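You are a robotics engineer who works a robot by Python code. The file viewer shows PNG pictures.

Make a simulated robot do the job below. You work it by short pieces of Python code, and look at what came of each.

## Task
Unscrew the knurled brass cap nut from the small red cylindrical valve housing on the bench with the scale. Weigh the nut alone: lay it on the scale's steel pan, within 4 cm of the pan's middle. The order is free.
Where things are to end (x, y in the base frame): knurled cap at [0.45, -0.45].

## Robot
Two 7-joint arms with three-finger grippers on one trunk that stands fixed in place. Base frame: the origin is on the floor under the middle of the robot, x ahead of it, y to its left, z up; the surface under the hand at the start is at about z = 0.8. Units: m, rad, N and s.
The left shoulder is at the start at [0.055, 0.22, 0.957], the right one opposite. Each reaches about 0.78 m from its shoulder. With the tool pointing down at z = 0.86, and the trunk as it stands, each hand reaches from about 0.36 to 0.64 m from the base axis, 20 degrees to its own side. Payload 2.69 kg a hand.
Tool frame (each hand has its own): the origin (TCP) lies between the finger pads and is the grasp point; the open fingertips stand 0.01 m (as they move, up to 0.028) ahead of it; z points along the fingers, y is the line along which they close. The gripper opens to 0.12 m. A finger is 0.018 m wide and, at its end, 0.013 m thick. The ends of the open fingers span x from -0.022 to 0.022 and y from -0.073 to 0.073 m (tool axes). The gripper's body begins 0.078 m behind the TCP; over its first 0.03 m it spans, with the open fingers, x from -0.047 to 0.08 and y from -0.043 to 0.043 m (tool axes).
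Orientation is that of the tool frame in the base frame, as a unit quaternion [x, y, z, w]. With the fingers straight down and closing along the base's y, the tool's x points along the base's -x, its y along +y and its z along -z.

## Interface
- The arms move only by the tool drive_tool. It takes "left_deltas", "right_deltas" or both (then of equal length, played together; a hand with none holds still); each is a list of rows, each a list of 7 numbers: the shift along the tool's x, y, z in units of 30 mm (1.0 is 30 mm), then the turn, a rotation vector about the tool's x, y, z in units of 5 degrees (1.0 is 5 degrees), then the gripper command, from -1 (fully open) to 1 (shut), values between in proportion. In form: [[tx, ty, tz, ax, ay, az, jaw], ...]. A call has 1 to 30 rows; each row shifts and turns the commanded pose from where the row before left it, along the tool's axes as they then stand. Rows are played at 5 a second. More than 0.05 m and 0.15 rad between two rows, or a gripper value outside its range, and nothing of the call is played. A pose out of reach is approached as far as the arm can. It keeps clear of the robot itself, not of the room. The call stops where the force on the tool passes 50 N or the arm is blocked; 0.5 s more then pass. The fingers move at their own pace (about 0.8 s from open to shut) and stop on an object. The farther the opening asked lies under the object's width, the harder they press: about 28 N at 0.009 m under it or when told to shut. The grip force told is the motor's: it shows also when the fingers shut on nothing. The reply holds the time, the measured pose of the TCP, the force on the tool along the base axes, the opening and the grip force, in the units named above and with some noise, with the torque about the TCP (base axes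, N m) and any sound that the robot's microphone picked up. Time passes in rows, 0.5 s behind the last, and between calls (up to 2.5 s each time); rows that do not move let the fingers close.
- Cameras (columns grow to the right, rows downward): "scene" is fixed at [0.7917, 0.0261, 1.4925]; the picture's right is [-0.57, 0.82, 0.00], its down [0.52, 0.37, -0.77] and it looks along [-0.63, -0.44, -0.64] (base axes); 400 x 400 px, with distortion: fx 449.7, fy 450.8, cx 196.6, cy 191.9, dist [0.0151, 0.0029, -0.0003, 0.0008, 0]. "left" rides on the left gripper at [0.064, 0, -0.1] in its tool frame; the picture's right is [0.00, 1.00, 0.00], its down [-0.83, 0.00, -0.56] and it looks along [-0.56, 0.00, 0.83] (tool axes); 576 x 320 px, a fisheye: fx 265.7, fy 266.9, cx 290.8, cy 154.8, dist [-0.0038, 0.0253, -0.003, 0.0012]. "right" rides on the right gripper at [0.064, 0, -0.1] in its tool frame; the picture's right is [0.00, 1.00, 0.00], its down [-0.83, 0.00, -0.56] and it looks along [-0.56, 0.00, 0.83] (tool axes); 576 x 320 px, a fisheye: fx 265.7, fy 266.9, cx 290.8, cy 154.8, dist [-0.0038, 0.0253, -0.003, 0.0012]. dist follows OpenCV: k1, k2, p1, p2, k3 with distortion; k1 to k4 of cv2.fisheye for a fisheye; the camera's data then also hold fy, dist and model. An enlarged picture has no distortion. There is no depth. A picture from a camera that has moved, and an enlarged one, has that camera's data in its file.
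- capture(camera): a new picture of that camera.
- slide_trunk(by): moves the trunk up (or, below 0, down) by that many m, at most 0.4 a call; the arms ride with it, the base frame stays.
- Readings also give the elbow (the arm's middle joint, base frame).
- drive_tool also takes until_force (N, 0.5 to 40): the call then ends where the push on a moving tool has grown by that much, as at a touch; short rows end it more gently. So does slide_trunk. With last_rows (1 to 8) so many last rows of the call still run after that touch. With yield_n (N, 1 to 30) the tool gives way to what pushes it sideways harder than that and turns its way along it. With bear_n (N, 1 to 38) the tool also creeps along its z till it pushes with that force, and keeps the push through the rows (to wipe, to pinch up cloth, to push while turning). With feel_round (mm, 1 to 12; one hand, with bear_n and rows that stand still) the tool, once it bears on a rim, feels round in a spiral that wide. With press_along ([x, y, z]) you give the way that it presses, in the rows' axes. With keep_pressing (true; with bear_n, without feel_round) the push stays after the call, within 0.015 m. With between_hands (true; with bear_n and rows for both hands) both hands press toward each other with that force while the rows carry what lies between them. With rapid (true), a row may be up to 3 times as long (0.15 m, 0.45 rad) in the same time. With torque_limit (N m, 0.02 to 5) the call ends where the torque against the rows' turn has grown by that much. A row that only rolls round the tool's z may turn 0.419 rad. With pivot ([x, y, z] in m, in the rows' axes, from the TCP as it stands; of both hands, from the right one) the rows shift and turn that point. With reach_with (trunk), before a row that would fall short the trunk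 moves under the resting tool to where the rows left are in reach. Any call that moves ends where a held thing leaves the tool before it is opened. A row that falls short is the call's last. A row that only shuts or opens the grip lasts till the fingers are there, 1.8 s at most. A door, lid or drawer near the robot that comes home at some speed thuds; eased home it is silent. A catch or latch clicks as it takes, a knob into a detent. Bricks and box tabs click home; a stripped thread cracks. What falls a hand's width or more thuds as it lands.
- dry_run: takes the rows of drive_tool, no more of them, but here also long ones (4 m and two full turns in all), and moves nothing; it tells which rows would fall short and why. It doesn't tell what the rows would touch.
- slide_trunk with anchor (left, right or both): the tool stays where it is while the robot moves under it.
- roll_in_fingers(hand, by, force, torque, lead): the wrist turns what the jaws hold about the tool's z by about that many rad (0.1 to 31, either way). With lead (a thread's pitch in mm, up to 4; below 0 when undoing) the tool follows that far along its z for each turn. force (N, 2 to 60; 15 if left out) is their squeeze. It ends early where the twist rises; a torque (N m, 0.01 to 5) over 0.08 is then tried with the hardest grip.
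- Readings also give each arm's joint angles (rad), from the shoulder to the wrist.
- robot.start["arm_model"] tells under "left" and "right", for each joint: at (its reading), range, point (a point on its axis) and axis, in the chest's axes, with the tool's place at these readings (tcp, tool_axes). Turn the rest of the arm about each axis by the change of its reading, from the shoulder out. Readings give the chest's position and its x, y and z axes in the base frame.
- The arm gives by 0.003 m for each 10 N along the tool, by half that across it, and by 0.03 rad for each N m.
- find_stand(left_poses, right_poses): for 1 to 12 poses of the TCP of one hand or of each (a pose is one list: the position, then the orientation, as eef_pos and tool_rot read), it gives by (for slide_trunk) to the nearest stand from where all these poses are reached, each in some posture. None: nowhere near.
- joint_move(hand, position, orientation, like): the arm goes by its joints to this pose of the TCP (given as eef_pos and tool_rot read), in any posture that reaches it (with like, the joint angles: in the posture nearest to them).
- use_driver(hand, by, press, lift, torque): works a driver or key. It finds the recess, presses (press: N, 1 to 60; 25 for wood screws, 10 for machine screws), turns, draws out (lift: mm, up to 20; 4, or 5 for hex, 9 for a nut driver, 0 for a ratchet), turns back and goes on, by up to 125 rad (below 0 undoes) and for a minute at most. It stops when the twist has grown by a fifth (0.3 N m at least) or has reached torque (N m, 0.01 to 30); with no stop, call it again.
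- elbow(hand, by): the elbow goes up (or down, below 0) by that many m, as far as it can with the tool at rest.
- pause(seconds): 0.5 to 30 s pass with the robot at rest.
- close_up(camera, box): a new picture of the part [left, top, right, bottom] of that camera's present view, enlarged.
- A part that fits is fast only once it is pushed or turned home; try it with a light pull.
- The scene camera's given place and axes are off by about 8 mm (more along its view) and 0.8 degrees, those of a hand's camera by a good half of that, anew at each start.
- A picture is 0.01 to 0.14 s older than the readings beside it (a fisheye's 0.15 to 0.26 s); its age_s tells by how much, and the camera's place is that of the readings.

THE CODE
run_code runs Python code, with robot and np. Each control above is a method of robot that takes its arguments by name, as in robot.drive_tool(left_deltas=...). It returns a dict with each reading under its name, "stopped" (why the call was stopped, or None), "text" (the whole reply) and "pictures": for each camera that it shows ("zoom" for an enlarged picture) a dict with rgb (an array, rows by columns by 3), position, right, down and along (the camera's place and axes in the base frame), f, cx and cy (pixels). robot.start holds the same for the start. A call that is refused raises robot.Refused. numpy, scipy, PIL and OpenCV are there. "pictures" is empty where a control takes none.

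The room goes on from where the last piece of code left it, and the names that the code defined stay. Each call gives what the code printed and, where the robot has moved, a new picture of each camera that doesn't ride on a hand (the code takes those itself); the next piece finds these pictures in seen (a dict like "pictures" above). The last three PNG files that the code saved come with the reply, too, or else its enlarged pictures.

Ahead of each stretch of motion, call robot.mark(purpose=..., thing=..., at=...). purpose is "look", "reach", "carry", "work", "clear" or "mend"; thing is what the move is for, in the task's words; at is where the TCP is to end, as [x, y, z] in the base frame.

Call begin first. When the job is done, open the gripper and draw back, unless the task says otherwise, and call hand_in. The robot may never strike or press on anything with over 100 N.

Request:
begin()

```text
The code runs in /workdir/runs/start0.
clock: 0.0
left_eef_pos: [0.2771, -0.0482, 1.046]
left_tool_rot: [0.0, 1.0, 0.0, 0.001]
left_wrist_force: [-0.6, 0.3, -0.2]
left_torque: [-0.01, 0.0, 0.0]
left_finger_gap: 0.12
left_gripper_force: 0.1
left_joint angles: [2.96, 0.047, 1.641, 1.388, -0.688, -1.794, 1.48]
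left_elbow: [0.2365, 0.2052, 1.1878]
right_eef_pos: [0.3045, -0.4306, 1.0847]
right_tool_rot: [0.0, 1.0, 0.0, 0.001]
right_wrist_force: [0.8, -1.1, 0.1]
right_torque: [-0.01, 0.03, 0.02]
right_finger_gap: 0.1199
right_gripper_force: 0.1
right_joint angles: [2.96, -0.176, -1.648, 1.323, 0.716, -1.948, -1.358]
right_elbow: [0.2355, -0.1951, 1.1877]
trunk travel left (down, up): [-0.329, 0.109]
chest position: [0.0375, 0.0006, 0.9664]
chest axes: [[0.8824, 0.0, -0.4706], [0.0, 1.0, 0.0], [0.4706, 0.0, 0.8824]]
at 0 s; pictures: scene
```

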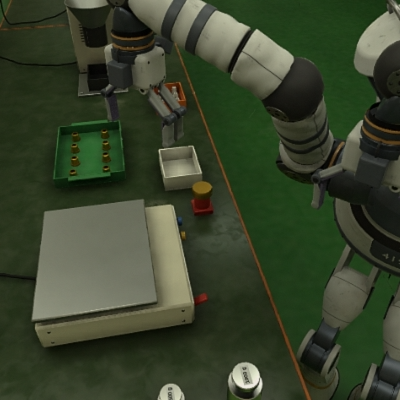

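```python
from PIL import Image
import json
print(robot.start.keys())
print({k:v for k,v in robot.start.items() if k not in('pictures','text')})
def save(p,name,scale=1):
    im=Image.fromarray(np.asarray(p['rgb']).astype(np.uint8))
    if scale!=1: im=im.resize((int(im.width*scale),int(im.height*scale)),Image.LANCZOS)
    im.save(name)
def meta(p): return {k:v for k,v in p.items() if k!='rgb'}
s=robot.capture(camera='scene')['pictures']['scene']; print(meta(s)); save(s,'s.png',2.5)
l=robot.capture(camera='left')['pictures']['left']; print(meta(l)); save(l,'l.png',2)
r=robot.capture(camera='right')['pictures']['right']; print(meta(r)); save(r,'r.png',2)
```

```text
dict_keys(['stopped', 'text', 'clock', 'left_eef_pos', 'left_tool_rot', 'left_wrist_force', 'left_torque', 'left_finger_gap', 'left_gripper_force', 'left_joint angles', 'left_elbow', 'right_eef_pos', 'right_tool_rot', 'right_wrist_force', 'right_torque', 'right_finger_gap', 'right_gripper_force', 'right_joint angles', 'right_elbow', 'trunk travel left (down, up)', 'chest position', 'chest axes', 'pictures', 'arm_model'])
{'stopped': None, 'clock': 0.0, 'left_eef_pos': [0.2771, -0.0482, 1.046], 'left_tool_rot': [0.0, 1.0, 0.0, 0.001], 'left_wrist_force': [-0.6, 0.3, -0.2], 'left_torque': [-0.01, 0.0, 0.0], 'left_finger_gap': 0.12, 'left_gripper_force': 0.1, 'left_joint angles': [2.96, 0.047, 1.641, 1.388, -0.688, -1.794, 1.48], 'left_elbow': [0.2365, 0.2052, 1.1878], 'right_eef_pos': [0.3045, -0.4306, 1.0847], 'right_tool_rot': [0.0, 1.0, 0.0, 0.001], 'right_wrist_force': [0.8, -1.1, 0.1], 'right_torque': [-0.01, 0.03, 0.02], 'right_finger_gap': 0.1199, 'right_gripper_force': 0.1, 'right_joint angles': [2.96, -0.176, -1.648, 1.323, 0.716, -1.948, -1.358], 'right_elbow': [0.2355, -0.1951, 1.1877], 'trunk travel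 left (down, up)': [-0.329, 0.109], 'chest position': [0.0375, 0.0006, 0.9664], 'chest axes': [[0.8824, 0.0, -0.4706], [0.0, 1.0, 0.0], [0.4706, 0.0, 0.8824]], 'arm_model': {'left': {'at': [2.96008, 0.04782, 1.64026, 1.38736, -0.68696, -1.7942, 1.47952], 'range': [[-1.15192, 2.96706], [-0.40143, 2.56563], [-2.56563, 2.56563], [0.03491, 2.51327], [-2.86234, 2.86234], [-2.00713, 2.00713], [-3.00197, 3.00197]], 'point': [[0.02, 0.1542, 0.0], [0.02, 0.2202, 0.0], [0.0358, 0.2244, 0.0858], [0.0708, 0.2059, 0.2878], [0.074, 0.1289, 0.3353], [0.0692, -0.0486, 0.3787], [0.0951, -0.0486, 0.3302]], 'axis': [[0.0, -1.0, 0.0], [-0.9836, 0.0, 0.1806], [-0.1804, -0.0478, -0.9824], [0.9818, -0.0694, -0.1769], [0.0258, 0.971, -0.2377], [-0.8785, -0.0914, -0.4689], [-0.4709, 0.0002, 0.8822]], 'slides': [False, False, False, False, False, False, False], 'tcp': [0.173, -0.0487, 0.1843], 'tool_axes': [[-0.8822, -0.0004, -0.4709], [-0.0002, 1.0, -0.0004], [0.4709, -0.0002, -0.8822]]}, 'right': {'at': [2.96008, -0.17575, -1.64811, 1.32313, 0.71541, -1.94726, -1.35787], 'range': [[-1.15192, 2.96706], [-0.40143, 2.56563], [-2.56563, 2.56563], [0.03491, 2.51327], [-2.86234, 2.86234], [-2.00713, 2.00713], [-3.00197, 3.00197]], 'point': [[0.02, -0.1542, 0.0], [0.02, -0.2202, 0.0], [0.0355, -0.205, 0.0846], [0.0705, -0.1971, 0.2872], [0.0758, -0.2637, 0.3484], [0.0758, -0.4298, 0.4247], [0.1017, -0.4298, 0.3761]], 'axis': [[0.0, -1.0, 0.0], [0.9836, 0.0, -0.1806], [0.1778, 0.1748, 0.9684], [0.9831, -0.076, -0.1668], [0.0005, -0.9088, 0.4171], [-0.8623, -0.2116, -0.4601], [0.4708, -0.0002, -0.8822]], 'slides': [False, False, False, False, False, False, False], 'tcp': [0.1796, -0.4299, 0.2302], 'tool_axes': [[-0.8822, -0.0003, -0.4708], [-0.0002, 1.0, -0.0004], [0.4708, -0.0002, -0.8822]]}}}
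{'position': array([0.7917, 0.0261, 1.4925]), 'right': array([-0.5713,  0.8207,  0.    ]), 'down': array([ 0.5245,  0.3651, -0.7691]), 'along': array([-0.6312, -0.4394, -0.6391]), 'f': 449.7, 'cx': 196.6, 'cy': 191.9, 'fy': 450.8, 'dist': array([ 0.0151,  0.0029, -0.0003,  0.0008,  0.    ]), 'model': 'radial', 'age_s': 0.058}
{'position': array([ 0.2139, -0.0485,  1.1475]), 'right': array([3.4e-03, 1.0e+00, 3.0e-04]), 'down': array([ 0.8313, -0.003 ,  0.5557]), 'along': array([ 0.5557, -0.0016, -0.8313]), 'f': 265.7, 'cx': 290.8, 'cy': 154.8, 'fy': 266.9, 'dist': array([-0.0038,  0.0253, -0.003 ,  0.0012]), 'model': 'fisheye', 'age_s': 0.25}
{'position': array([ 0.2407, -0.4303,  1.1845]), 'right': array([-4.5e-03,  1.0e+00,  1.0e-04]), 'down': array([0.8305, 0.0036, 0.5571]), 'along': array([ 0.5571,  0.0026, -0.8305]), 'f': 265.7, 'cx': 290.8, 'cy': 154.8, 'fy': 266.9, 'dist': array([-0.0038,  0.0253, -0.003 ,  0.0012]), 'model': 'fisheye', 'age_s': 0.185}
at 0 s; pictures: s.png, l.png, r.png
```

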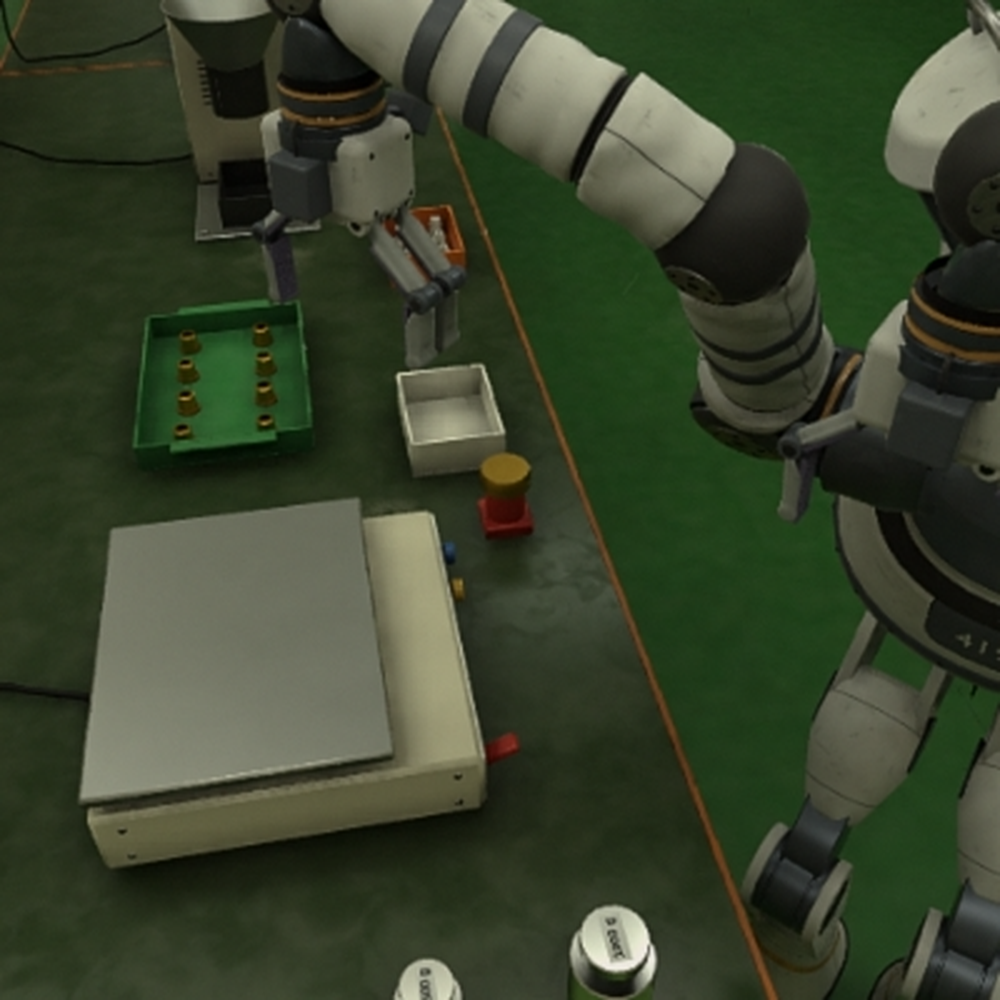

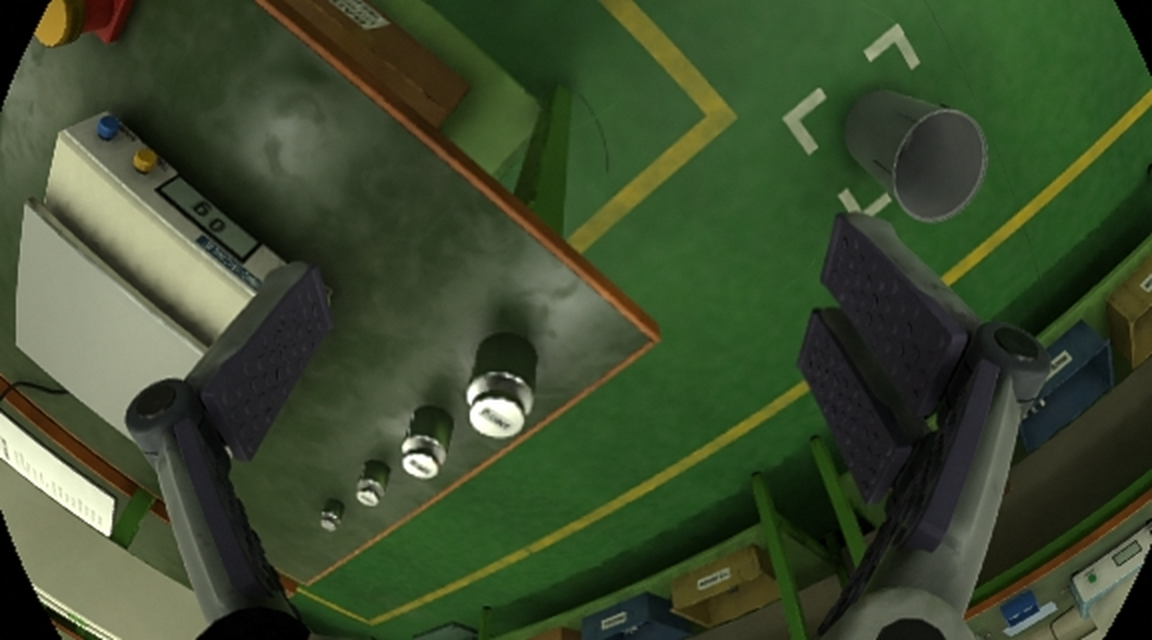

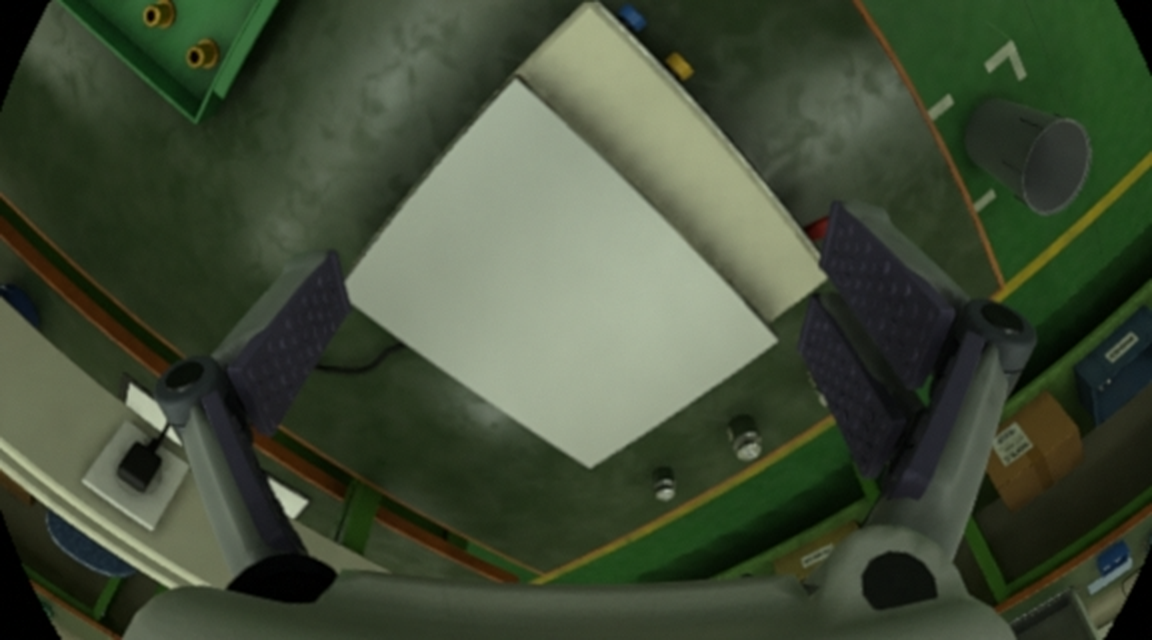

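```python
import cv2
from scipy.spatial.transform import Rotation as Rot
def ray(p,u,v):
    K=np.array([[p['f'],0,p['cx']],[0,p.get('fy',p['f']),p['cy']],[0,0,1.]])
    pt=np.array([[[u,v]]],float)
    m=p.get('model')
    if m=='fisheye': x,y=cv2.fisheye.undistortPoints(pt,K,np.array(p['dist'],float))[0,0]
    elif m=='radial': x,y=cv2.undistortPoints(pt,K,np.array(p['dist'],float))[0,0]
    else: x,y=(u-p['cx'])/K[0,0],(v-p['cy'])/K[1,1]
    d=np.array(p['right'])*x+np.array(p['down'])*y+np.array(p['along'])
    return np.array(p['position']),d/np.linalg.norm(d)
def onz(p,u,v,z):
    o,d=ray(p,u,v); return o+d*(z-o[2])/d[2]
def tri(*rays):
    A=np.zeros((3,3));b=np.zeros(3)
    for o,d in rays:
        M=np.eye(3)-np.outer(d,d);A+=M;b+=M@o
    x=np.linalg.solve(A,b)
    return x,[round(float(np.linalg.norm(np.cross(x-o,d))),4) for o,d in rays]
def proj(p,X):
    X=np.atleast_2d(X)-p['position']
    c=np.stack([X@p['right'],X@p['down'],X@p['along']],1)
    K=np.array([[p['f'],0,p['cx']],[0,p.get('fy',p['f']),p['cy']],[0,0,1.]])
    m=p.get('model')
    if m=='fisheye': return cv2.fisheye.projectPoints(c[None],np.zeros(3),np.zeros(3),K,np.array(p['dist'],float))[0][0]
    if m=='radial': return cv2.projectPoints(c,np.zeros(3),np.zeros(3),K,np.array(p['dist'],float))[0][:,0]
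    return c[:,:2]/c[:,2:]*[K[0,0],K[1,1]]+[K[0,2],K[1,2]]
np.set_printoptions(precision=4,suppress=True)
S=lambda u,v:((u+.5)/2.5-.5,(v+.5)/2.5-.5)
H=lambda u,v:((u+.5)/2-.5,(v+.5)/2-.5)
for a,b in [((359,499),(518,77)),((111,528),(345,290)),((80,800),(590,467)),((392,756),(777,342))]:
    print(tri(ray(s,*S(*a)),ray(r,*H(*b))))
print('cap',tri(ray(s,*S(505,467)),ray(l,*H(52,22))))
z=robot.close_up(camera='scene',box=[170,165,236,231])['pictures']['zoom']; print(meta(z), z['rgb'].shape); save(z,'z.png',2)
z2=robot.close_up(camera='left',box=[0,0,96,64])['pictures']['zoom']; print(meta(z2), z2['rgb'].shape); save(z2,'z2.png',2)
z3=robot.close_up(camera='left',box=[30,40,180,170])['pictures']['zoom'];  save(z3,'z3.png',2)
```

```text
(array([ 0.2839, -0.4625,  0.895 ]), [0.0022, 0.0022])
(array([ 0.4216, -0.5955,  0.8941]), [0.0029, 0.0029])
(array([ 0.5994, -0.4216,  0.8906]), [0.0004, 0.0004])
(array([ 0.4638, -0.2847,  0.8899]), [0.0028, 0.0028])
cap (array([ 0.1674, -0.3946,  0.8796]), [0.002, 0.002])
{'position': array([0.7917, 0.0261, 1.4925]), 'right': array([-0.5713,  0.8207,  0.    ]), 'down': array([ 0.5245,  0.3651, -0.7691]), 'along': array([-0.6312, -0.4394, -0.6391]), 'f': 2723.0, 'cx': 161.2, 'cy': 163.0, 'age_s': 0.058} (400, 400, 3)
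{'position': array([ 0.2139, -0.0485,  1.1475]), 'right': array([0.0034, 1.    , 0.0003]), 'down': array([ 0.8313, -0.003 ,  0.5557]), 'along': array([ 0.5557, -0.0016, -0.8313]), 'f': 337.0, 'cx': 722.5, 'cy': 722.5, 'age_s': 0.25} (576, 576, 3)
at 0 s; pictures: z.png, z2.png, z3.png
```

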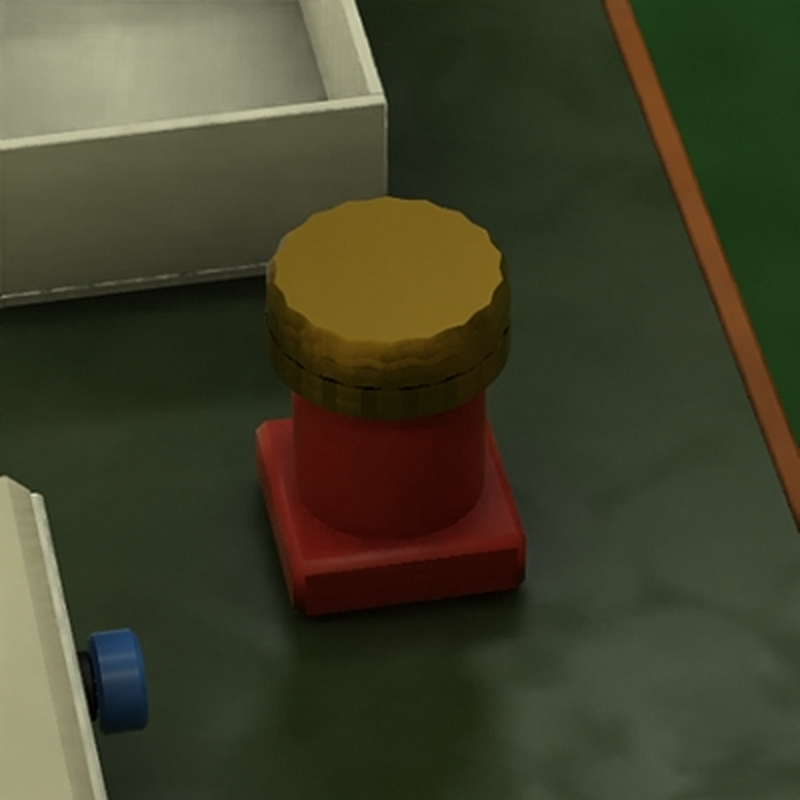

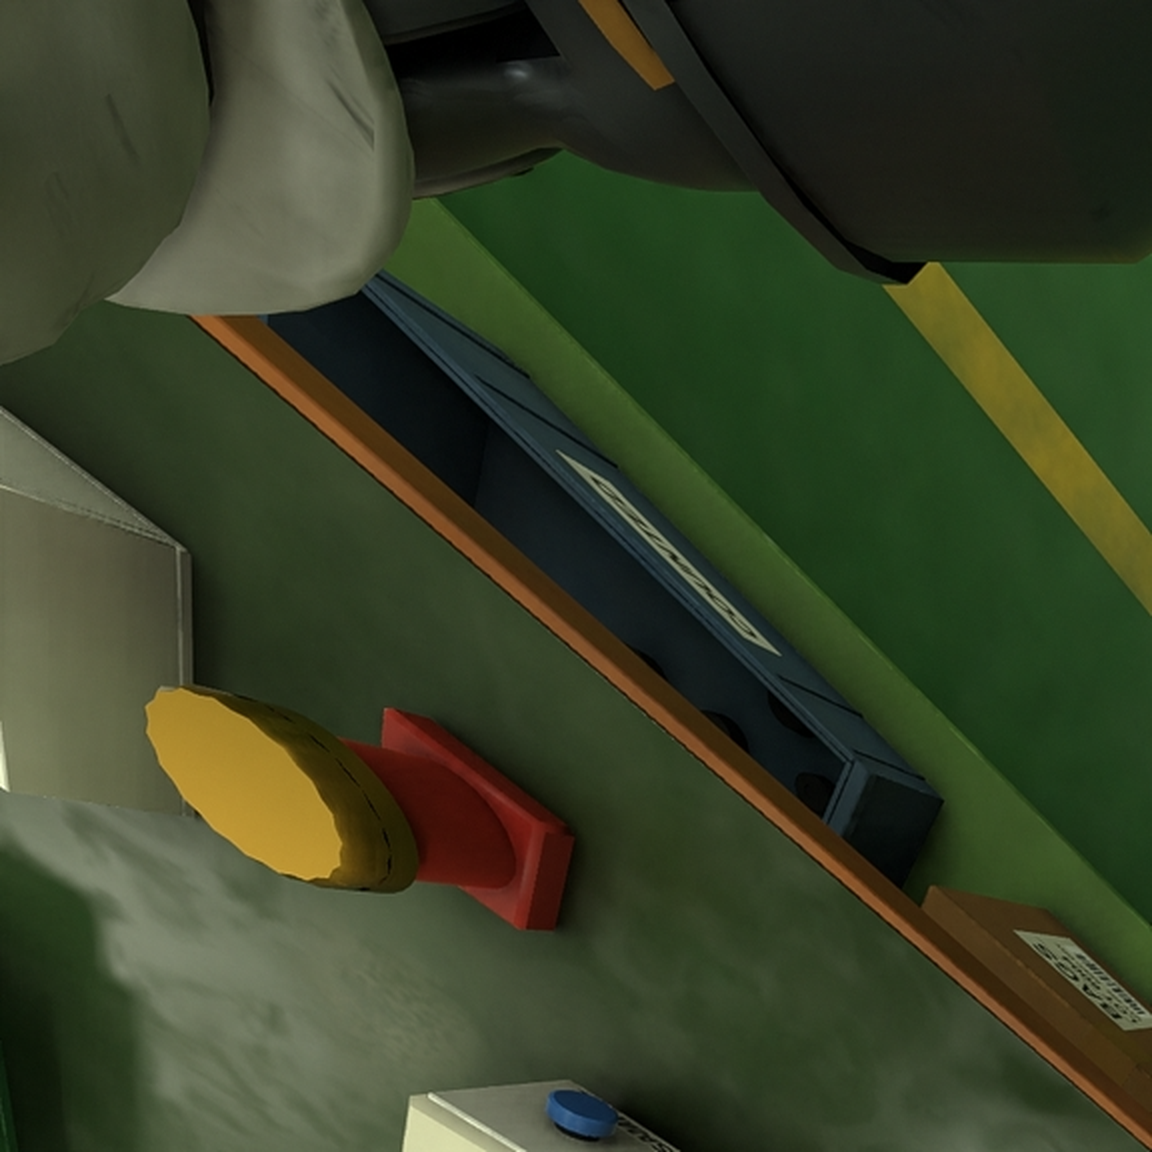

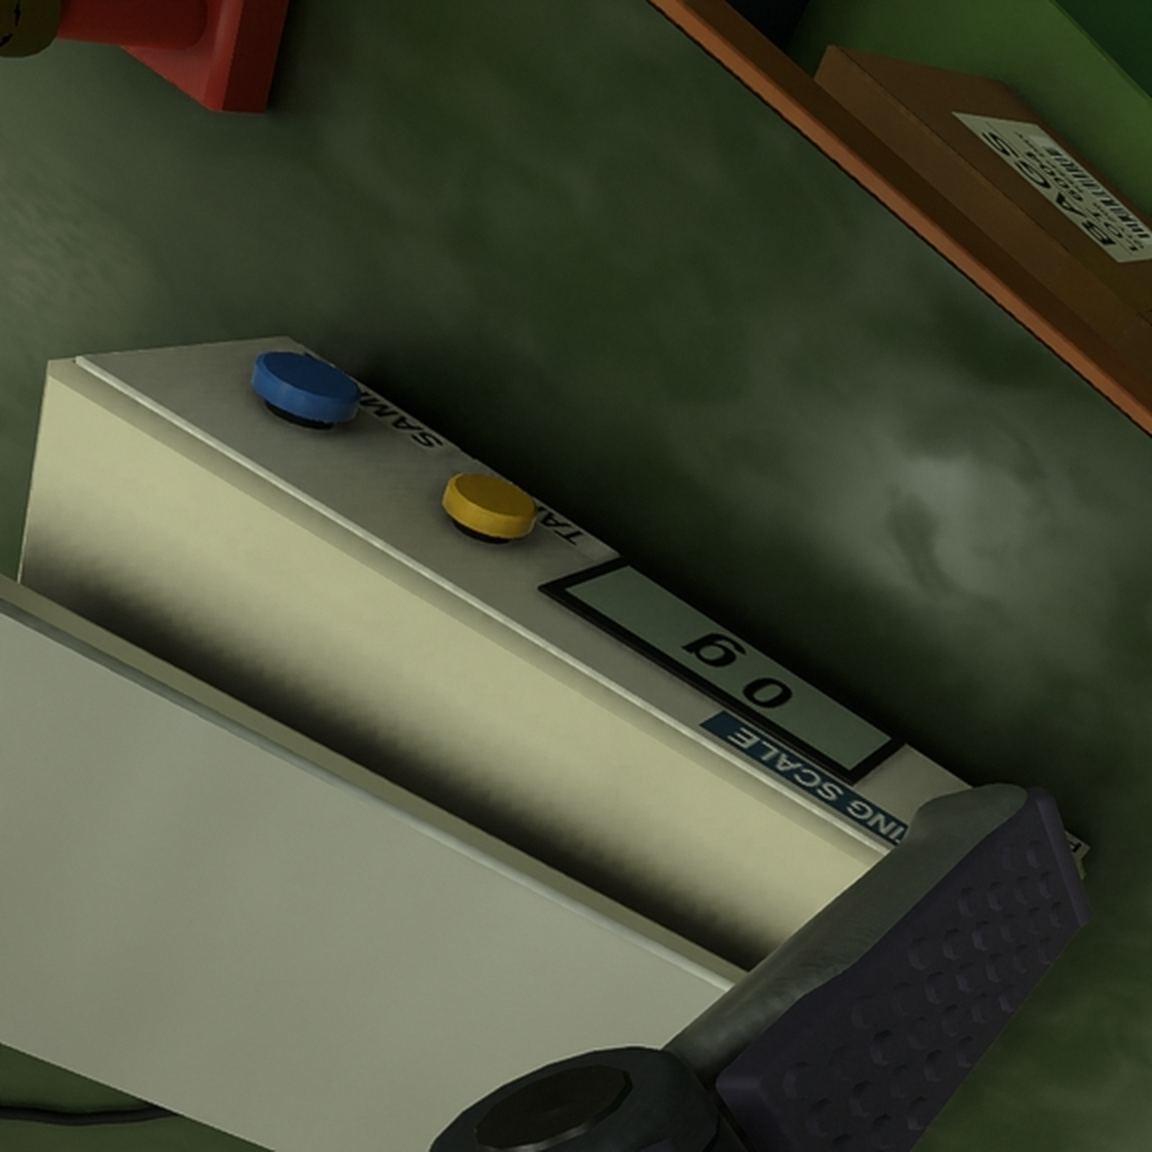

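```python
top,e=tri(ray(z,*H(387,269)),ray(z2,*H(247,785))); print('top',top,e)
# foot corners
print('front-left bottom',tri(ray(z,*H(300,613)),ray(z2,*H(555,930))))
print('front-right bottom',tri(ray(z,*H(523,588)),ray(z2,*H(574,835))))
print('front-left top',tri(ray(z,*H(298,570)),ray(z2,*H(522,927))))
print('front-right top',tri(ray(z,*H(523,543)),ray(z2,*H(546,827))))
o=z['position']; dep=(top-o)@z['along']; print('depth',dep,'cap dia',(511-266)/2/z['f']*dep,'body',(486-293)/2/z['f']*(dep+.025))
# heights along near side
dirn=(o-top);dirn[2]=0;dirn/=np.linalg.norm(dirn)
for nm,rad in(('cap',.0218),('body',.0177)):
  for dz in np.arange(0,.075,.005): print(nm,round(dz,3),proj(z,top+dirn*rad-[0,0,dz])[0]*2+.5)
for nm,(u,v) in dict(bin_nr_top=(385,97),).items(): print(nm,[onz(z,*H(u,v),zz) for zz in(.84,.85,.86)])
for nm,uv in dict(bin_fl_bot=(413,475),bin_fr_bot=(505,466),scale_nr_bot=(480,806),scale_nl_bot=(110,866),edge1=(590,520),edge2=(700,800)).items(): print(nm,onz(s,*S(*uv),.81))
print('blue',tri(ray(s,*S(450,552)),ray(r,*H(633,17)),ray(l,*H(107,126))))
print('scale corner',tri(ray(s,*S(432,512)),ray(r,*H(592,0)),ray(l,*H(60,132))))
```

```text
top [ 0.1619 -0.3985  0.8757] [0.0006, 0.0006]
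front-left bottom (array([ 0.1918, -0.3969,  0.8151]), [0.0007, 0.0007])
front-right bottom (array([ 0.1646, -0.3662,  0.8176]), [0.0012, 0.0012])
front-left top (array([ 0.1916, -0.3975,  0.8255]), [0.0008, 0.0008])
front-right top (array([ 0.1635, -0.3669,  0.8266]), [0.0004, 0.0004])
depth 0.9783005369782097 cap dia 0.04401094960698887 body 0.03555582145368977
cap 0.0 [385.428  343.5516]
cap 0.005 [385.2209 365.2033]
cap 0.01 [385.0152 386.712 ]
cap 0.015 [384.8108 408.0793]
cap 0.02 [384.6077 429.3063]
cap 0.025 [384.406  450.3946]
cap 0.03 [384.2056 471.3454]
cap 0.035 [384.0065 492.1602]
cap 0.04 [383.8087 512.8402]
cap 0.045 [383.6121 533.3867]
cap 0.05 [383.4168 553.801 ]
cap 0.055 [383.2228 574.0845]
cap 0.06 [383.03   594.2383]
cap 0.065 [382.8385 614.2637]
cap 0.07 [382.6481 634.1619]
body 0.0 [385.57   328.7059]
body 0.005 [385.3631 350.3361]
body 0.01 [385.1576 371.8239]
body 0.015 [384.9534 393.1708]
body 0.02 [384.7505 414.3781]
body 0.025 [384.549  435.4472]
body 0.03 [384.3487 456.3795]
body 0.035 [384.1498 477.1762]
body 0.04 [383.9522 497.8387]
body 0.045 [383.7558 518.3683]
body 0.05 [383.5607 538.7662]
body 0.055 [383.3668 559.0337]
body 0.06 [383.1741 579.1721]
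body 0.065 [382.9827 599.1826]
body 0.07 [382.7925 619.0665]
bin_nr_top [array([ 0.0821, -0.453 ,  0.84  ]), array([ 0.0929, -0.4456,  0.85  ]), array([ 0.1038, -0.4383,  0.86  ])]
bin_fl_bot [ 0.1542 -0.51    0.81  ]
bin_fr_bot [ 0.0927 -0.4455  0.81  ]
scale_nr_bot [ 0.4163 -0.2458  0.81  ]
scale_nl_bot [ 0.596 -0.423  0.81 ]
edge1 [ 0.1129 -0.3379  0.81  ]
edge2 [ 0.3232 -0.1211  0.81  ]
blue (array([ 0.252 , -0.3969,  0.8468]), [0.0035, 0.0034, 0.001])
scale corner (array([ 0.2427, -0.422 ,  0.8724]), [0.0039, 0.003, 0.0012])
at 0 s; pictures: none, as the robot has not moved
```

```python
st=dict(robot.start)
def upd(res):
    global st
    for k,v in res.items():
        if k!='pictures': st[k]=v
    return res
def pose(h): return np.array(st[h+'_eef_pos'],float),Rot.from_quat(st[h+'_tool_rot'])
Rdown=Rot.from_quat([0,1,0,0])
def Ryaw(deg): return Rot.from_euler('z',deg,degrees=True)*Rdown
def jaw(gap): return float(np.clip(1-2*gap/0.12,-1,1))
def rows_from(p,R,path):
    rows=[]
    for q,Q,j in path:
        d=R.inv().apply(np.array(q)-p)/0.03; w=np.degrees((R.inv()*Q).as_rotvec())/5
        rows.append([*map(float,d),*map(float,w),float(j)]); p,R=np.array(q),Q
    return rows
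p,R=pose('right')
for yaw in (0,-45,-90,-135,-170):
    n=22
    path=[(p+(np.array([.162,-.398,.95])-p)*t,Ryaw(yaw*t),-0.3) for t in np.linspace(0,1,n+1)[1:]]+[(np.array([.162,-.398,.886]),Ryaw(yaw),-.3)]+[(np.array([.162,-.398,.886]),Ryaw(yaw+50*k),-.3) for k in range(1,8)]
    res=robot.dry_run(right_deltas=rows_from(p,R,path)); print(yaw,res['text'])
print(res.keys())
```

```text
0 right hand would fall short: row 20, 21, 22, 23, 24, 25, 26, 27, 28, 29, 30 (row 20: the arm would meet the other arm; short by 0.008 m and 0.0 rad; another posture of the arm reaches the last pose; with reach_with the robot looks for a place from which the rows are in reach)
-45 right hand would fall short: row 20, 21, 22, 23, 24, 25, 26, 27, 28, 29, 30 (row 20: the arm would meet the other arm; short by 0.007 m and 0.035 rad; another posture of the arm reaches the last pose; with reach_with the robot looks for a place from which the rows are in reach)
-90 right hand would fall short: row 19, 20, 21, 22, 23, 24, 25, 26, 27, 28, 29, 30 (row 19: the arm would meet the other arm; short by 0.011 m and 0.087 rad; another posture of the arm reaches the last pose; with reach_with the robot looks for a place from which the rows are in reach)
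-135 right hand would fall short: row 27, 28, 29, 30 (row 27: the arm would meet the other arm; short by 0.0 m and 0.419 rad; another posture of the arm reaches the last pose; with reach_with the robot looks for a place from which the rows are in reach)
-170 right hand would fall short: row 28, 29, 30 (row 28: the arm would meet the other arm; short by 0.0 m and 0.663 rad; another posture of the arm reaches the last pose; with reach_with the robot looks for a place from which the rows are in reach)
dict_keys(['stopped', 'text', 'right hand would fall short', 'pictures'])
at 0 s; pictures: scene
```

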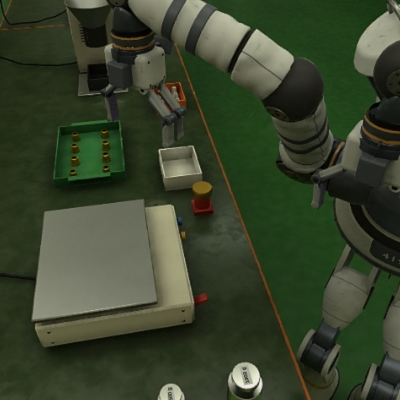

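```python
from scipy.optimize import least_squares
AM=robot.start['arm_model']
def fk(h,q,dz=0,cp=None,ca=None):
    m=AM[h]; Rm=np.eye(3); t=np.zeros(3); pts=[]
    for i in range(7):
        pt=np.array(m['point'][i]); ax=np.array(m['axis'][i]); ax/=np.linalg.norm(ax)
        pts.append(Rm@pt+t)
        Ri=Rot.from_rotvec(ax*(q[i]-m['at'][i])).as_matrix()
        t=Rm@(pt-Ri@pt)+t; Rm=Rm@Ri
    tcp=Rm@np.array(m['tcp'])+t; Rt=Rm@np.array(m['tool_axes']).T
    C=np.array(st['chest axes'] if ca is None else ca).T; c=np.array(st['chest position'] if cp is None else cp)+[0,0,dz]
    return C@tcp+c,Rot.from_matrix(C@Rt),[C@x+c for x in pts]
for h in('left','right'):
    a,b,c=fk(h,st[h+'_joint angles']); print(a,b.as_quat(),np.array(c))
def ik(h,p,R,q0,dz=0,w=0.01):
    rg=np.array(AM[h]['range']); q0=np.clip(q0,rg[:,0]+1e-3,rg[:,1]-1e-3)
    def f(q):
        a,b,_=fk(h,q,dz); return np.r_[(a-p)*10,(b*R.inv()).as_rotvec()*2,w*(q-q0)]
    so=least_squares(f,q0,bounds=(rg[:,0],rg[:,1]),max_nfev=80)
    return so.x,np.linalg.norm(so.fun[:6])
rng=np.random.default_rng(0); rg=np.array(AM['right']['range'])
for dz in(0,.1,-.1,-.2):
    q,e=ik('right',np.array([.162,-.398,.886]),Ryaw(0),np.array(st['right_joint angles']),dz); print('near',dz,q,round(e,4),fk('right',q,dz)[2][3])
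sols=[]
for i in range(40):
    q,e=ik('right',np.array([.162,-.398,.886]),Ryaw(0),rng.uniform(rg[:,0],rg[:,1]))
    if e<.01: sols.append(q)
for q in sorted(sols,key=lambda q:q[0]): print(q.round(2),fk('right',q)[2][3])
print(robot.find_stand(right_poses=[[.162,-.398,.886,0,1,0,0],[.446,-.446,.92,0,1,0,0]])['text'])
```

```text
[ 0.2767 -0.0483  1.0474] [0.0002 1.     0.0002 0.0007] [[ 0.0551  0.1548  0.957 ]
 [ 0.0551  0.2208  0.957 ]
 [ 0.1095  0.2249  1.0253]
 [ 0.2354  0.2063  1.187 ]
 [ 0.2605  0.1292  1.2274]
 [ 0.2764 -0.0484  1.2678]
 [ 0.2765 -0.0483  1.2128]]
[ 0.3045 -0.429   1.085 ] [-0.0005  1.      0.0002  0.0003] [[ 0.0551 -0.1536  0.957 ]
 [ 0.0551 -0.2196  0.957 ]
 [ 0.1086 -0.2044  1.0243]
 [ 0.2349 -0.1964  1.1866]
 [ 0.2684 -0.263   1.2381]
 [ 0.3044 -0.4291  1.3055]
 [ 0.3044 -0.429   1.2504]]
near 0 [ 2.9287 -0.3466 -1.6363  2.4021  0.7272 -1.2374 -1.9334] 0.0001 [ 0.237  -0.1473  1.1745]
near 0.1 [ 2.5775 -0.1702 -1.5122  2.5133  1.1913 -1.1988 -2.2471] 0.0969 [ 0.3096 -0.1982  1.1997]
near -0.1 [ 2.9671 -0.3853 -1.8292  2.1159  0.5476 -1.5719 -1.8511] 0.0001 [ 0.2222 -0.1356  1.0819]
near -0.2 [ 2.9671 -0.2876 -2.0271  1.7306  0.5066 -1.9242 -1.8755] 0.0001 [ 0.222  -0.1614  0.9901]
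[-1.15  1.08 -0.82  2.4  -1.01 -1.98  0.47] [-0.0628 -0.4858  0.9846]
[-1.11  1.1  -0.85  2.4  -1.01 -2.01  0.49] [-0.0587 -0.4881  0.979 ]
[ 1.35  2.57  2.49  2.4  -0.85 -1.42  0.06] [-0.1074 -0.3925  1.128 ]
[ 1.35  2.57  2.49  2.4  -0.85 -1.42  0.06] [-0.1074 -0.3925  1.128 ]
[ 1.35  2.57  2.49  2.4  -0.85 -1.42  0.06] [-0.1074 -0.3925  1.128 ]
[ 1.35  2.57  2.49  2.4  -0.85 -1.42  0.06] [-0.1075 -0.3925  1.1279]
[ 1.56  2.35  2.48  2.4   2.2   1.65 -2.9 ] [-0.1026 -0.4389  1.0691]
[ 1.74  2.2   2.44  2.4  -0.98 -1.81  0.35] [-0.0877 -0.4649  1.0275]
[ 1.87  2.12  2.38  2.4   2.14  1.91 -2.72] [-0.0746 -0.4778  1.0027]
[ 2.03  2.05  2.29  2.4   2.13  2.01 -2.65] [-0.0588 -0.4881  0.9792]
[ 2.03  2.05  2.29  2.4   2.13  2.01 -2.65] [-0.0588 -0.4881  0.9792]
[ 2.03  2.05  2.29  2.4   2.13  2.01 -2.65] [-0.0589 -0.4881  0.9791]
[ 2.03  2.05  2.29  2.4  -1.01 -2.01  0.49] [-0.0587 -0.4881  0.979 ]
[ 2.03  2.05  2.29  2.4  -1.01 -2.01  0.49] [-0.0587 -0.4881  0.979 ]
[ 2.07  0.02 -2.27  2.4  -2.13  2.01  0.59] [ 0.3457 -0.2457  0.9792]
[ 2.07  0.02 -2.27  2.4  -2.13  2.01  0.59] [ 0.3457 -0.2457  0.9793]
[ 2.07  0.02 -2.27  2.4  -2.13  2.01  0.59] [ 0.3457 -0.2458  0.9793]
[ 2.18 -0.07 -2.2   2.4  -2.15  1.89  0.67] [ 0.3431 -0.2229  1.0084]
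[ 2.28 -0.14 -2.13  2.4  -2.17  1.78  0.75] [ 0.3365 -0.2041  1.0355]
[ 2.67 -0.31 -1.84  2.4  -2.29  1.42  1.02] [ 0.2845 -0.1579  1.1277]
[ 2.76 -0.33 -1.77  2.4   0.81 -1.35 -2.06] [ 0.2689 -0.1527  1.1451]
[ 2.97 -0.35 -1.61  2.4   0.71 -1.21 -1.9 ] [ 0.2291 -0.1468  1.1806]
by: 0.0
at 0 s; pictures: scene
```

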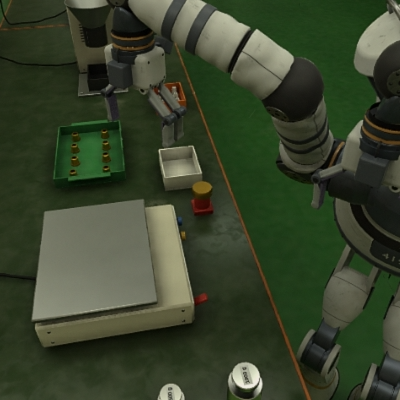

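```python
def ease(n):
    t=np.linspace(0,1,n+1)[1:]; return t*t*(3-2*t)
def trap(n,k=2):
    v=np.minimum(1,np.minimum(np.arange(1,n+1),np.arange(n,0,-1))/(k+1)); return np.cumsum(v)/v.sum()
p,R=pose('right'); pl,Rl=pose('left')
for dy in (0.04,0.06,0.08,0.10):
    n=14; yaw=-235
    T=np.linspace(0,1,n+1)[1:]
    path=[(p+(np.array([.162,-.398,.95])-p)*t,Ryaw(yaw*t),-0.3) for t in T]+[(np.array([.162,-.398,.886]),Ryaw(-265),-.3)]+[(np.array([.162,-.398,.886]),Ryaw(-265+35*k),-.3) for k in range(1,10)]
    path+=[(np.array([.162,-.398,.95]),Ryaw(50),-.3),(np.array([.3,-.42,.98]),Ryaw(50),-.3),(np.array([.446,-.446,.96]),Ryaw(50),-.3),(np.array([.446,-.446,.915]),Ryaw(50),-.3)]
    lp=[(pl+np.array([0,dy,0])*min(1,(i+1)/10),Rl,-1) for i in range(len(path))]
    res=robot.dry_run(right_deltas=rows_from(p,R,path),left_deltas=rows_from(pl,Rl,lp)); print(dy,res['text'])
```

```text
0.04 every row is in reach
0.06 every row is in reach
0.08 every row is in reach
0.1 every row is in reach
at 0 s; pictures: scene
```

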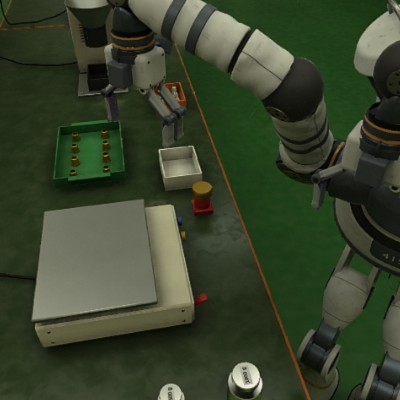

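```python
n=30; yaw=-235; goal=np.array([.162,-.398,.95])
path=[(p+(goal-p)*a,Ryaw(yaw*b),jaw(0.12-0.052*a)) for a,b in zip(ease(n),trap(n))]
el=np.r_[ease(14),np.ones(n-14)]
lp=[(pl+np.array([0,.06,0])*a,Rl,-1) for a in el]
rr,lr=rows_from(p,R,path),rows_from(pl,Rl,lp)
d=robot.dry_run(right_deltas=rr,left_deltas=lr)['text']; print(d)
if d.startswith('every'):
    robot.mark(purpose='reach',thing='knurled brass cap nut',at=goal.tolist())
    res=upd(robot.drive_tool(right_deltas=rr,left_deltas=lr)); print(res['text'])
    r1=robot.capture(camera='right')['pictures']['right']; save(r1,'r.png',2); print(meta(r1))
    z4=robot.close_up(camera='scene',box=[145,120,255,230])['pictures']['zoom']; save(z4,'z.png',2)
```

```text
every row is in reach
clock: 6.5
left_eef_pos: [0.2777, 0.0116, 1.0475]
left_tool_rot: [0.0, 1.0, 0.0, 0.001]
left_wrist_force: [0.1, 0.5, 0.1]
left_torque: [-0.01, 0.0, 0.03]
left_finger_gap: 0.12
left_gripper_force: 0.0
left_joint angles: [2.932, 0.246, 1.676, 1.574, -0.696, -1.824, 1.494]
left_elbow: [0.2381, 0.2647, 1.1797]
right_eef_pos: [0.1624, -0.3962, 0.9509]
right_tool_rot: [0.887, -0.461, 0.0, 0.0]
right_wrist_force: [0.0, 0.6, 0.1]
right_torque: [-0.01, 0.0, 0.03]
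right_finger_gap: 0.0674
right_gripper_force: 0.1
right_joint angles: [2.503, -0.201, -2.185, 2.231, 0.785, -1.782, 1.841]
right_elbow: [0.3117, -0.1839, 1.0944]
left joints allow a turn about the tool's z of: [4.712, -1.396]
right joints allow a turn about the tool's z of: [1.396, -1.745]
trunk travel left (down, up): [-0.329, 0.109]
chest position: [0.0376, 0.0007, 0.9659]
chest axes: [[0.882, -0.0001, -0.4712], [0.0, 1.0, -0.0001], [0.4712, 0.0001, 0.882]]
{'position': array([ 0.2006, -0.4502,  1.0511]), 'right': array([-0.8152, -0.5792,  0.0006]), 'down': array([-0.4817,  0.6785,  0.5547]), 'along': array([-0.3217,  0.452 , -0.832 ]), 'f': 265.7, 'cx': 290.8, 'cy': 154.8, 'fy': 266.9, 'dist': array([-0.0038,  0.0253, -0.003 ,  0.0012]), 'model': 'fisheye', 'age_s': 0.173}
at 6 s; pictures: scene, r.png, z.png
```

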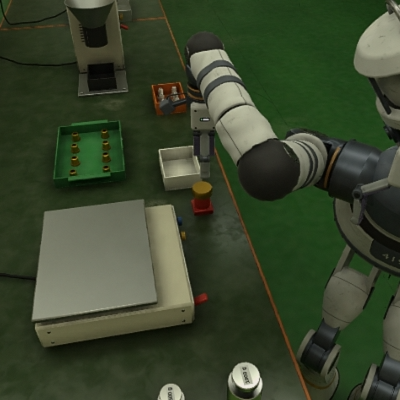

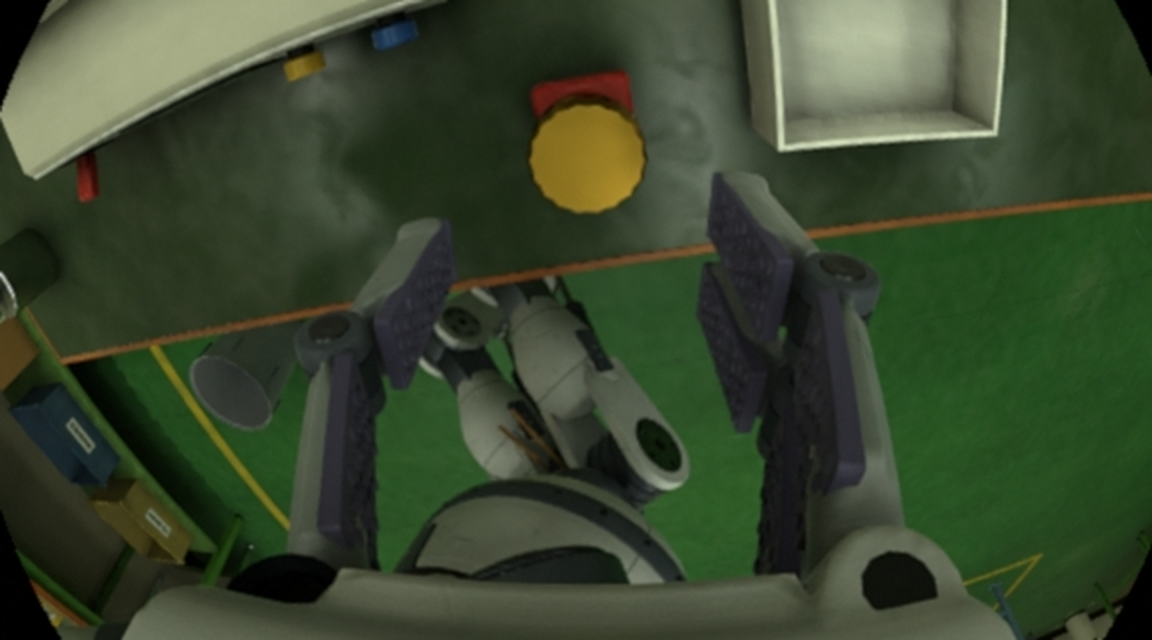

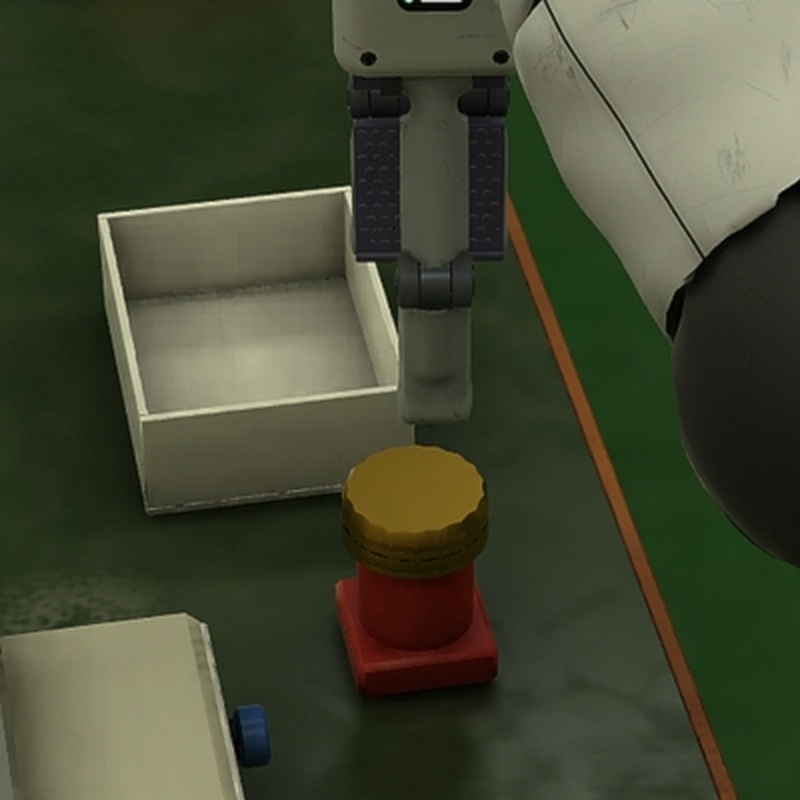

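```python
zr=robot.close_up(camera='right',box=[185,20,400,235])['pictures']['zoom']; save(zr,'zr.png',2); print(meta(zr))
zc=robot.close_up(camera='right',box=[245,25,345,125])['pictures']['zoom']; save(zc,'zc.png',2); print(meta(zc))
zl=robot.close_up(camera='left',box=[0,0,96,96])['pictures']['zoom']; save(zl,'zl.png',2); print(meta(zl))
def capfit(pic,zz,vmin=110):
    hsv=cv2.cvtColor(np.asarray(pic['rgb']).astype(np.uint8),cv2.COLOR_RGB2HSV)
    m=((hsv[...,0]>15)&(hsv[...,0]<30)&(hsv[...,1]>150)&(hsv[...,2]>vmin)).astype(np.uint8)
    c=max(cv2.findContours(m,cv2.RETR_EXTERNAL,cv2.CHAIN_APPROX_NONE)[0],key=cv2.contourArea)[:,0]
    P=np.array([onz(pic,u,v,zz)[:2] for u,v in c])
    so=np.linalg.lstsq(np.c_[2*P,np.ones(len(P))],(P**2).sum(1),rcond=None)[0]
    rad=np.sqrt(so[2]+so[:2]@so[:2]); return so[:2],2*rad,np.std(np.linalg.norm(P-so[:2],axis=1))
for zz in(.868,.872,.876,.88,.884): print(zz,capfit(zc,zz),capfit(z,zz,100),capfit(z2,zz))
```

```text
{'position': array([ 0.2006, -0.4502,  1.0511]), 'right': array([-0.8152, -0.5792,  0.0006]), 'down': array([-0.4817,  0.6785,  0.5547]), 'along': array([-0.3217,  0.452 , -0.832 ]), 'f': 611.7, 'cx': 282.7, 'cy': 367.2, 'age_s': 0.173}
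{'position': array([ 0.2006, -0.4502,  1.0511]), 'right': array([-0.8152, -0.5792,  0.0006]), 'down': array([-0.4817,  0.6785,  0.5547]), 'along': array([-0.3217,  0.452 , -0.832 ]), 'f': 1356.6, 'cx': 263.8, 'cy': 727.8, 'age_s': 0.173}
{'position': array([0.2124, 0.0126, 1.1466]), 'right': array([ 0.0036,  1.    , -0.0001]), 'down': array([ 0.8302, -0.0029,  0.5573]), 'along': array([ 0.5573, -0.0021, -0.8302]), 'f': 308.0, 'cx': 660.3, 'cy': 660.3, 'age_s': 0.238}
0.868 (array([ 0.1649, -0.4038]), np.float64(0.04004428138448796), np.float64(0.0002403387982198809)) (array([ 0.155, -0.403]), np.float64(0.041016708265296305), np.float64(0.000511685903780139)) (array([ 0.1611, -0.4097]), np.float64(0.04117553945775116), np.float64(0.0004446994771809142))
0.872 (array([ 0.1657, -0.4049]), np.float64(0.03916947458199212), np.float64(0.0002350883602467541)) (array([ 0.1591, -0.4002]), np.float64(0.040753991158691), np.float64(0.0005084084920665833)) (array([ 0.1618, -0.4046]), np.float64(0.04058626519003028), np.float64(0.0004383352628384333))
0.876 (array([ 0.1665, -0.4059]), np.float64(0.03829466777948067), np.float64(0.00022983792227362684)) (array([ 0.1631, -0.3975]), np.float64(0.04049127405212548), np.float64(0.0005051310803530035)) (array([ 0.1626, -0.3994]), np.float64(0.039996990922298116), np.float64(0.0004319710484959465))
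0.88 (array([ 0.1673, -0.4069]), np.float64(0.03741986097699407), np.float64(0.00022458748430050096)) (array([ 0.1672, -0.3947]), np.float64(0.04022855694552324), np.float64(0.0005018536686394665)) (array([ 0.1633, -0.3942]), np.float64(0.03940771665456824), np.float64(0.0004256068341534656))
0.884 (array([ 0.1681, -0.4079]), np.float64(0.03654505417447486), np.float64(0.0002193370463273729)) (array([ 0.1713, -0.392 ]), np.float64(0.03996583983895995), np.float64(0.0004985762569258993)) (array([ 0.1641, -0.3891]), np.float64(0.03881844238683362), np.float64(0.0004192426198109836))
at 6 s; pictures: zr.png, zc.png, zl.png
```

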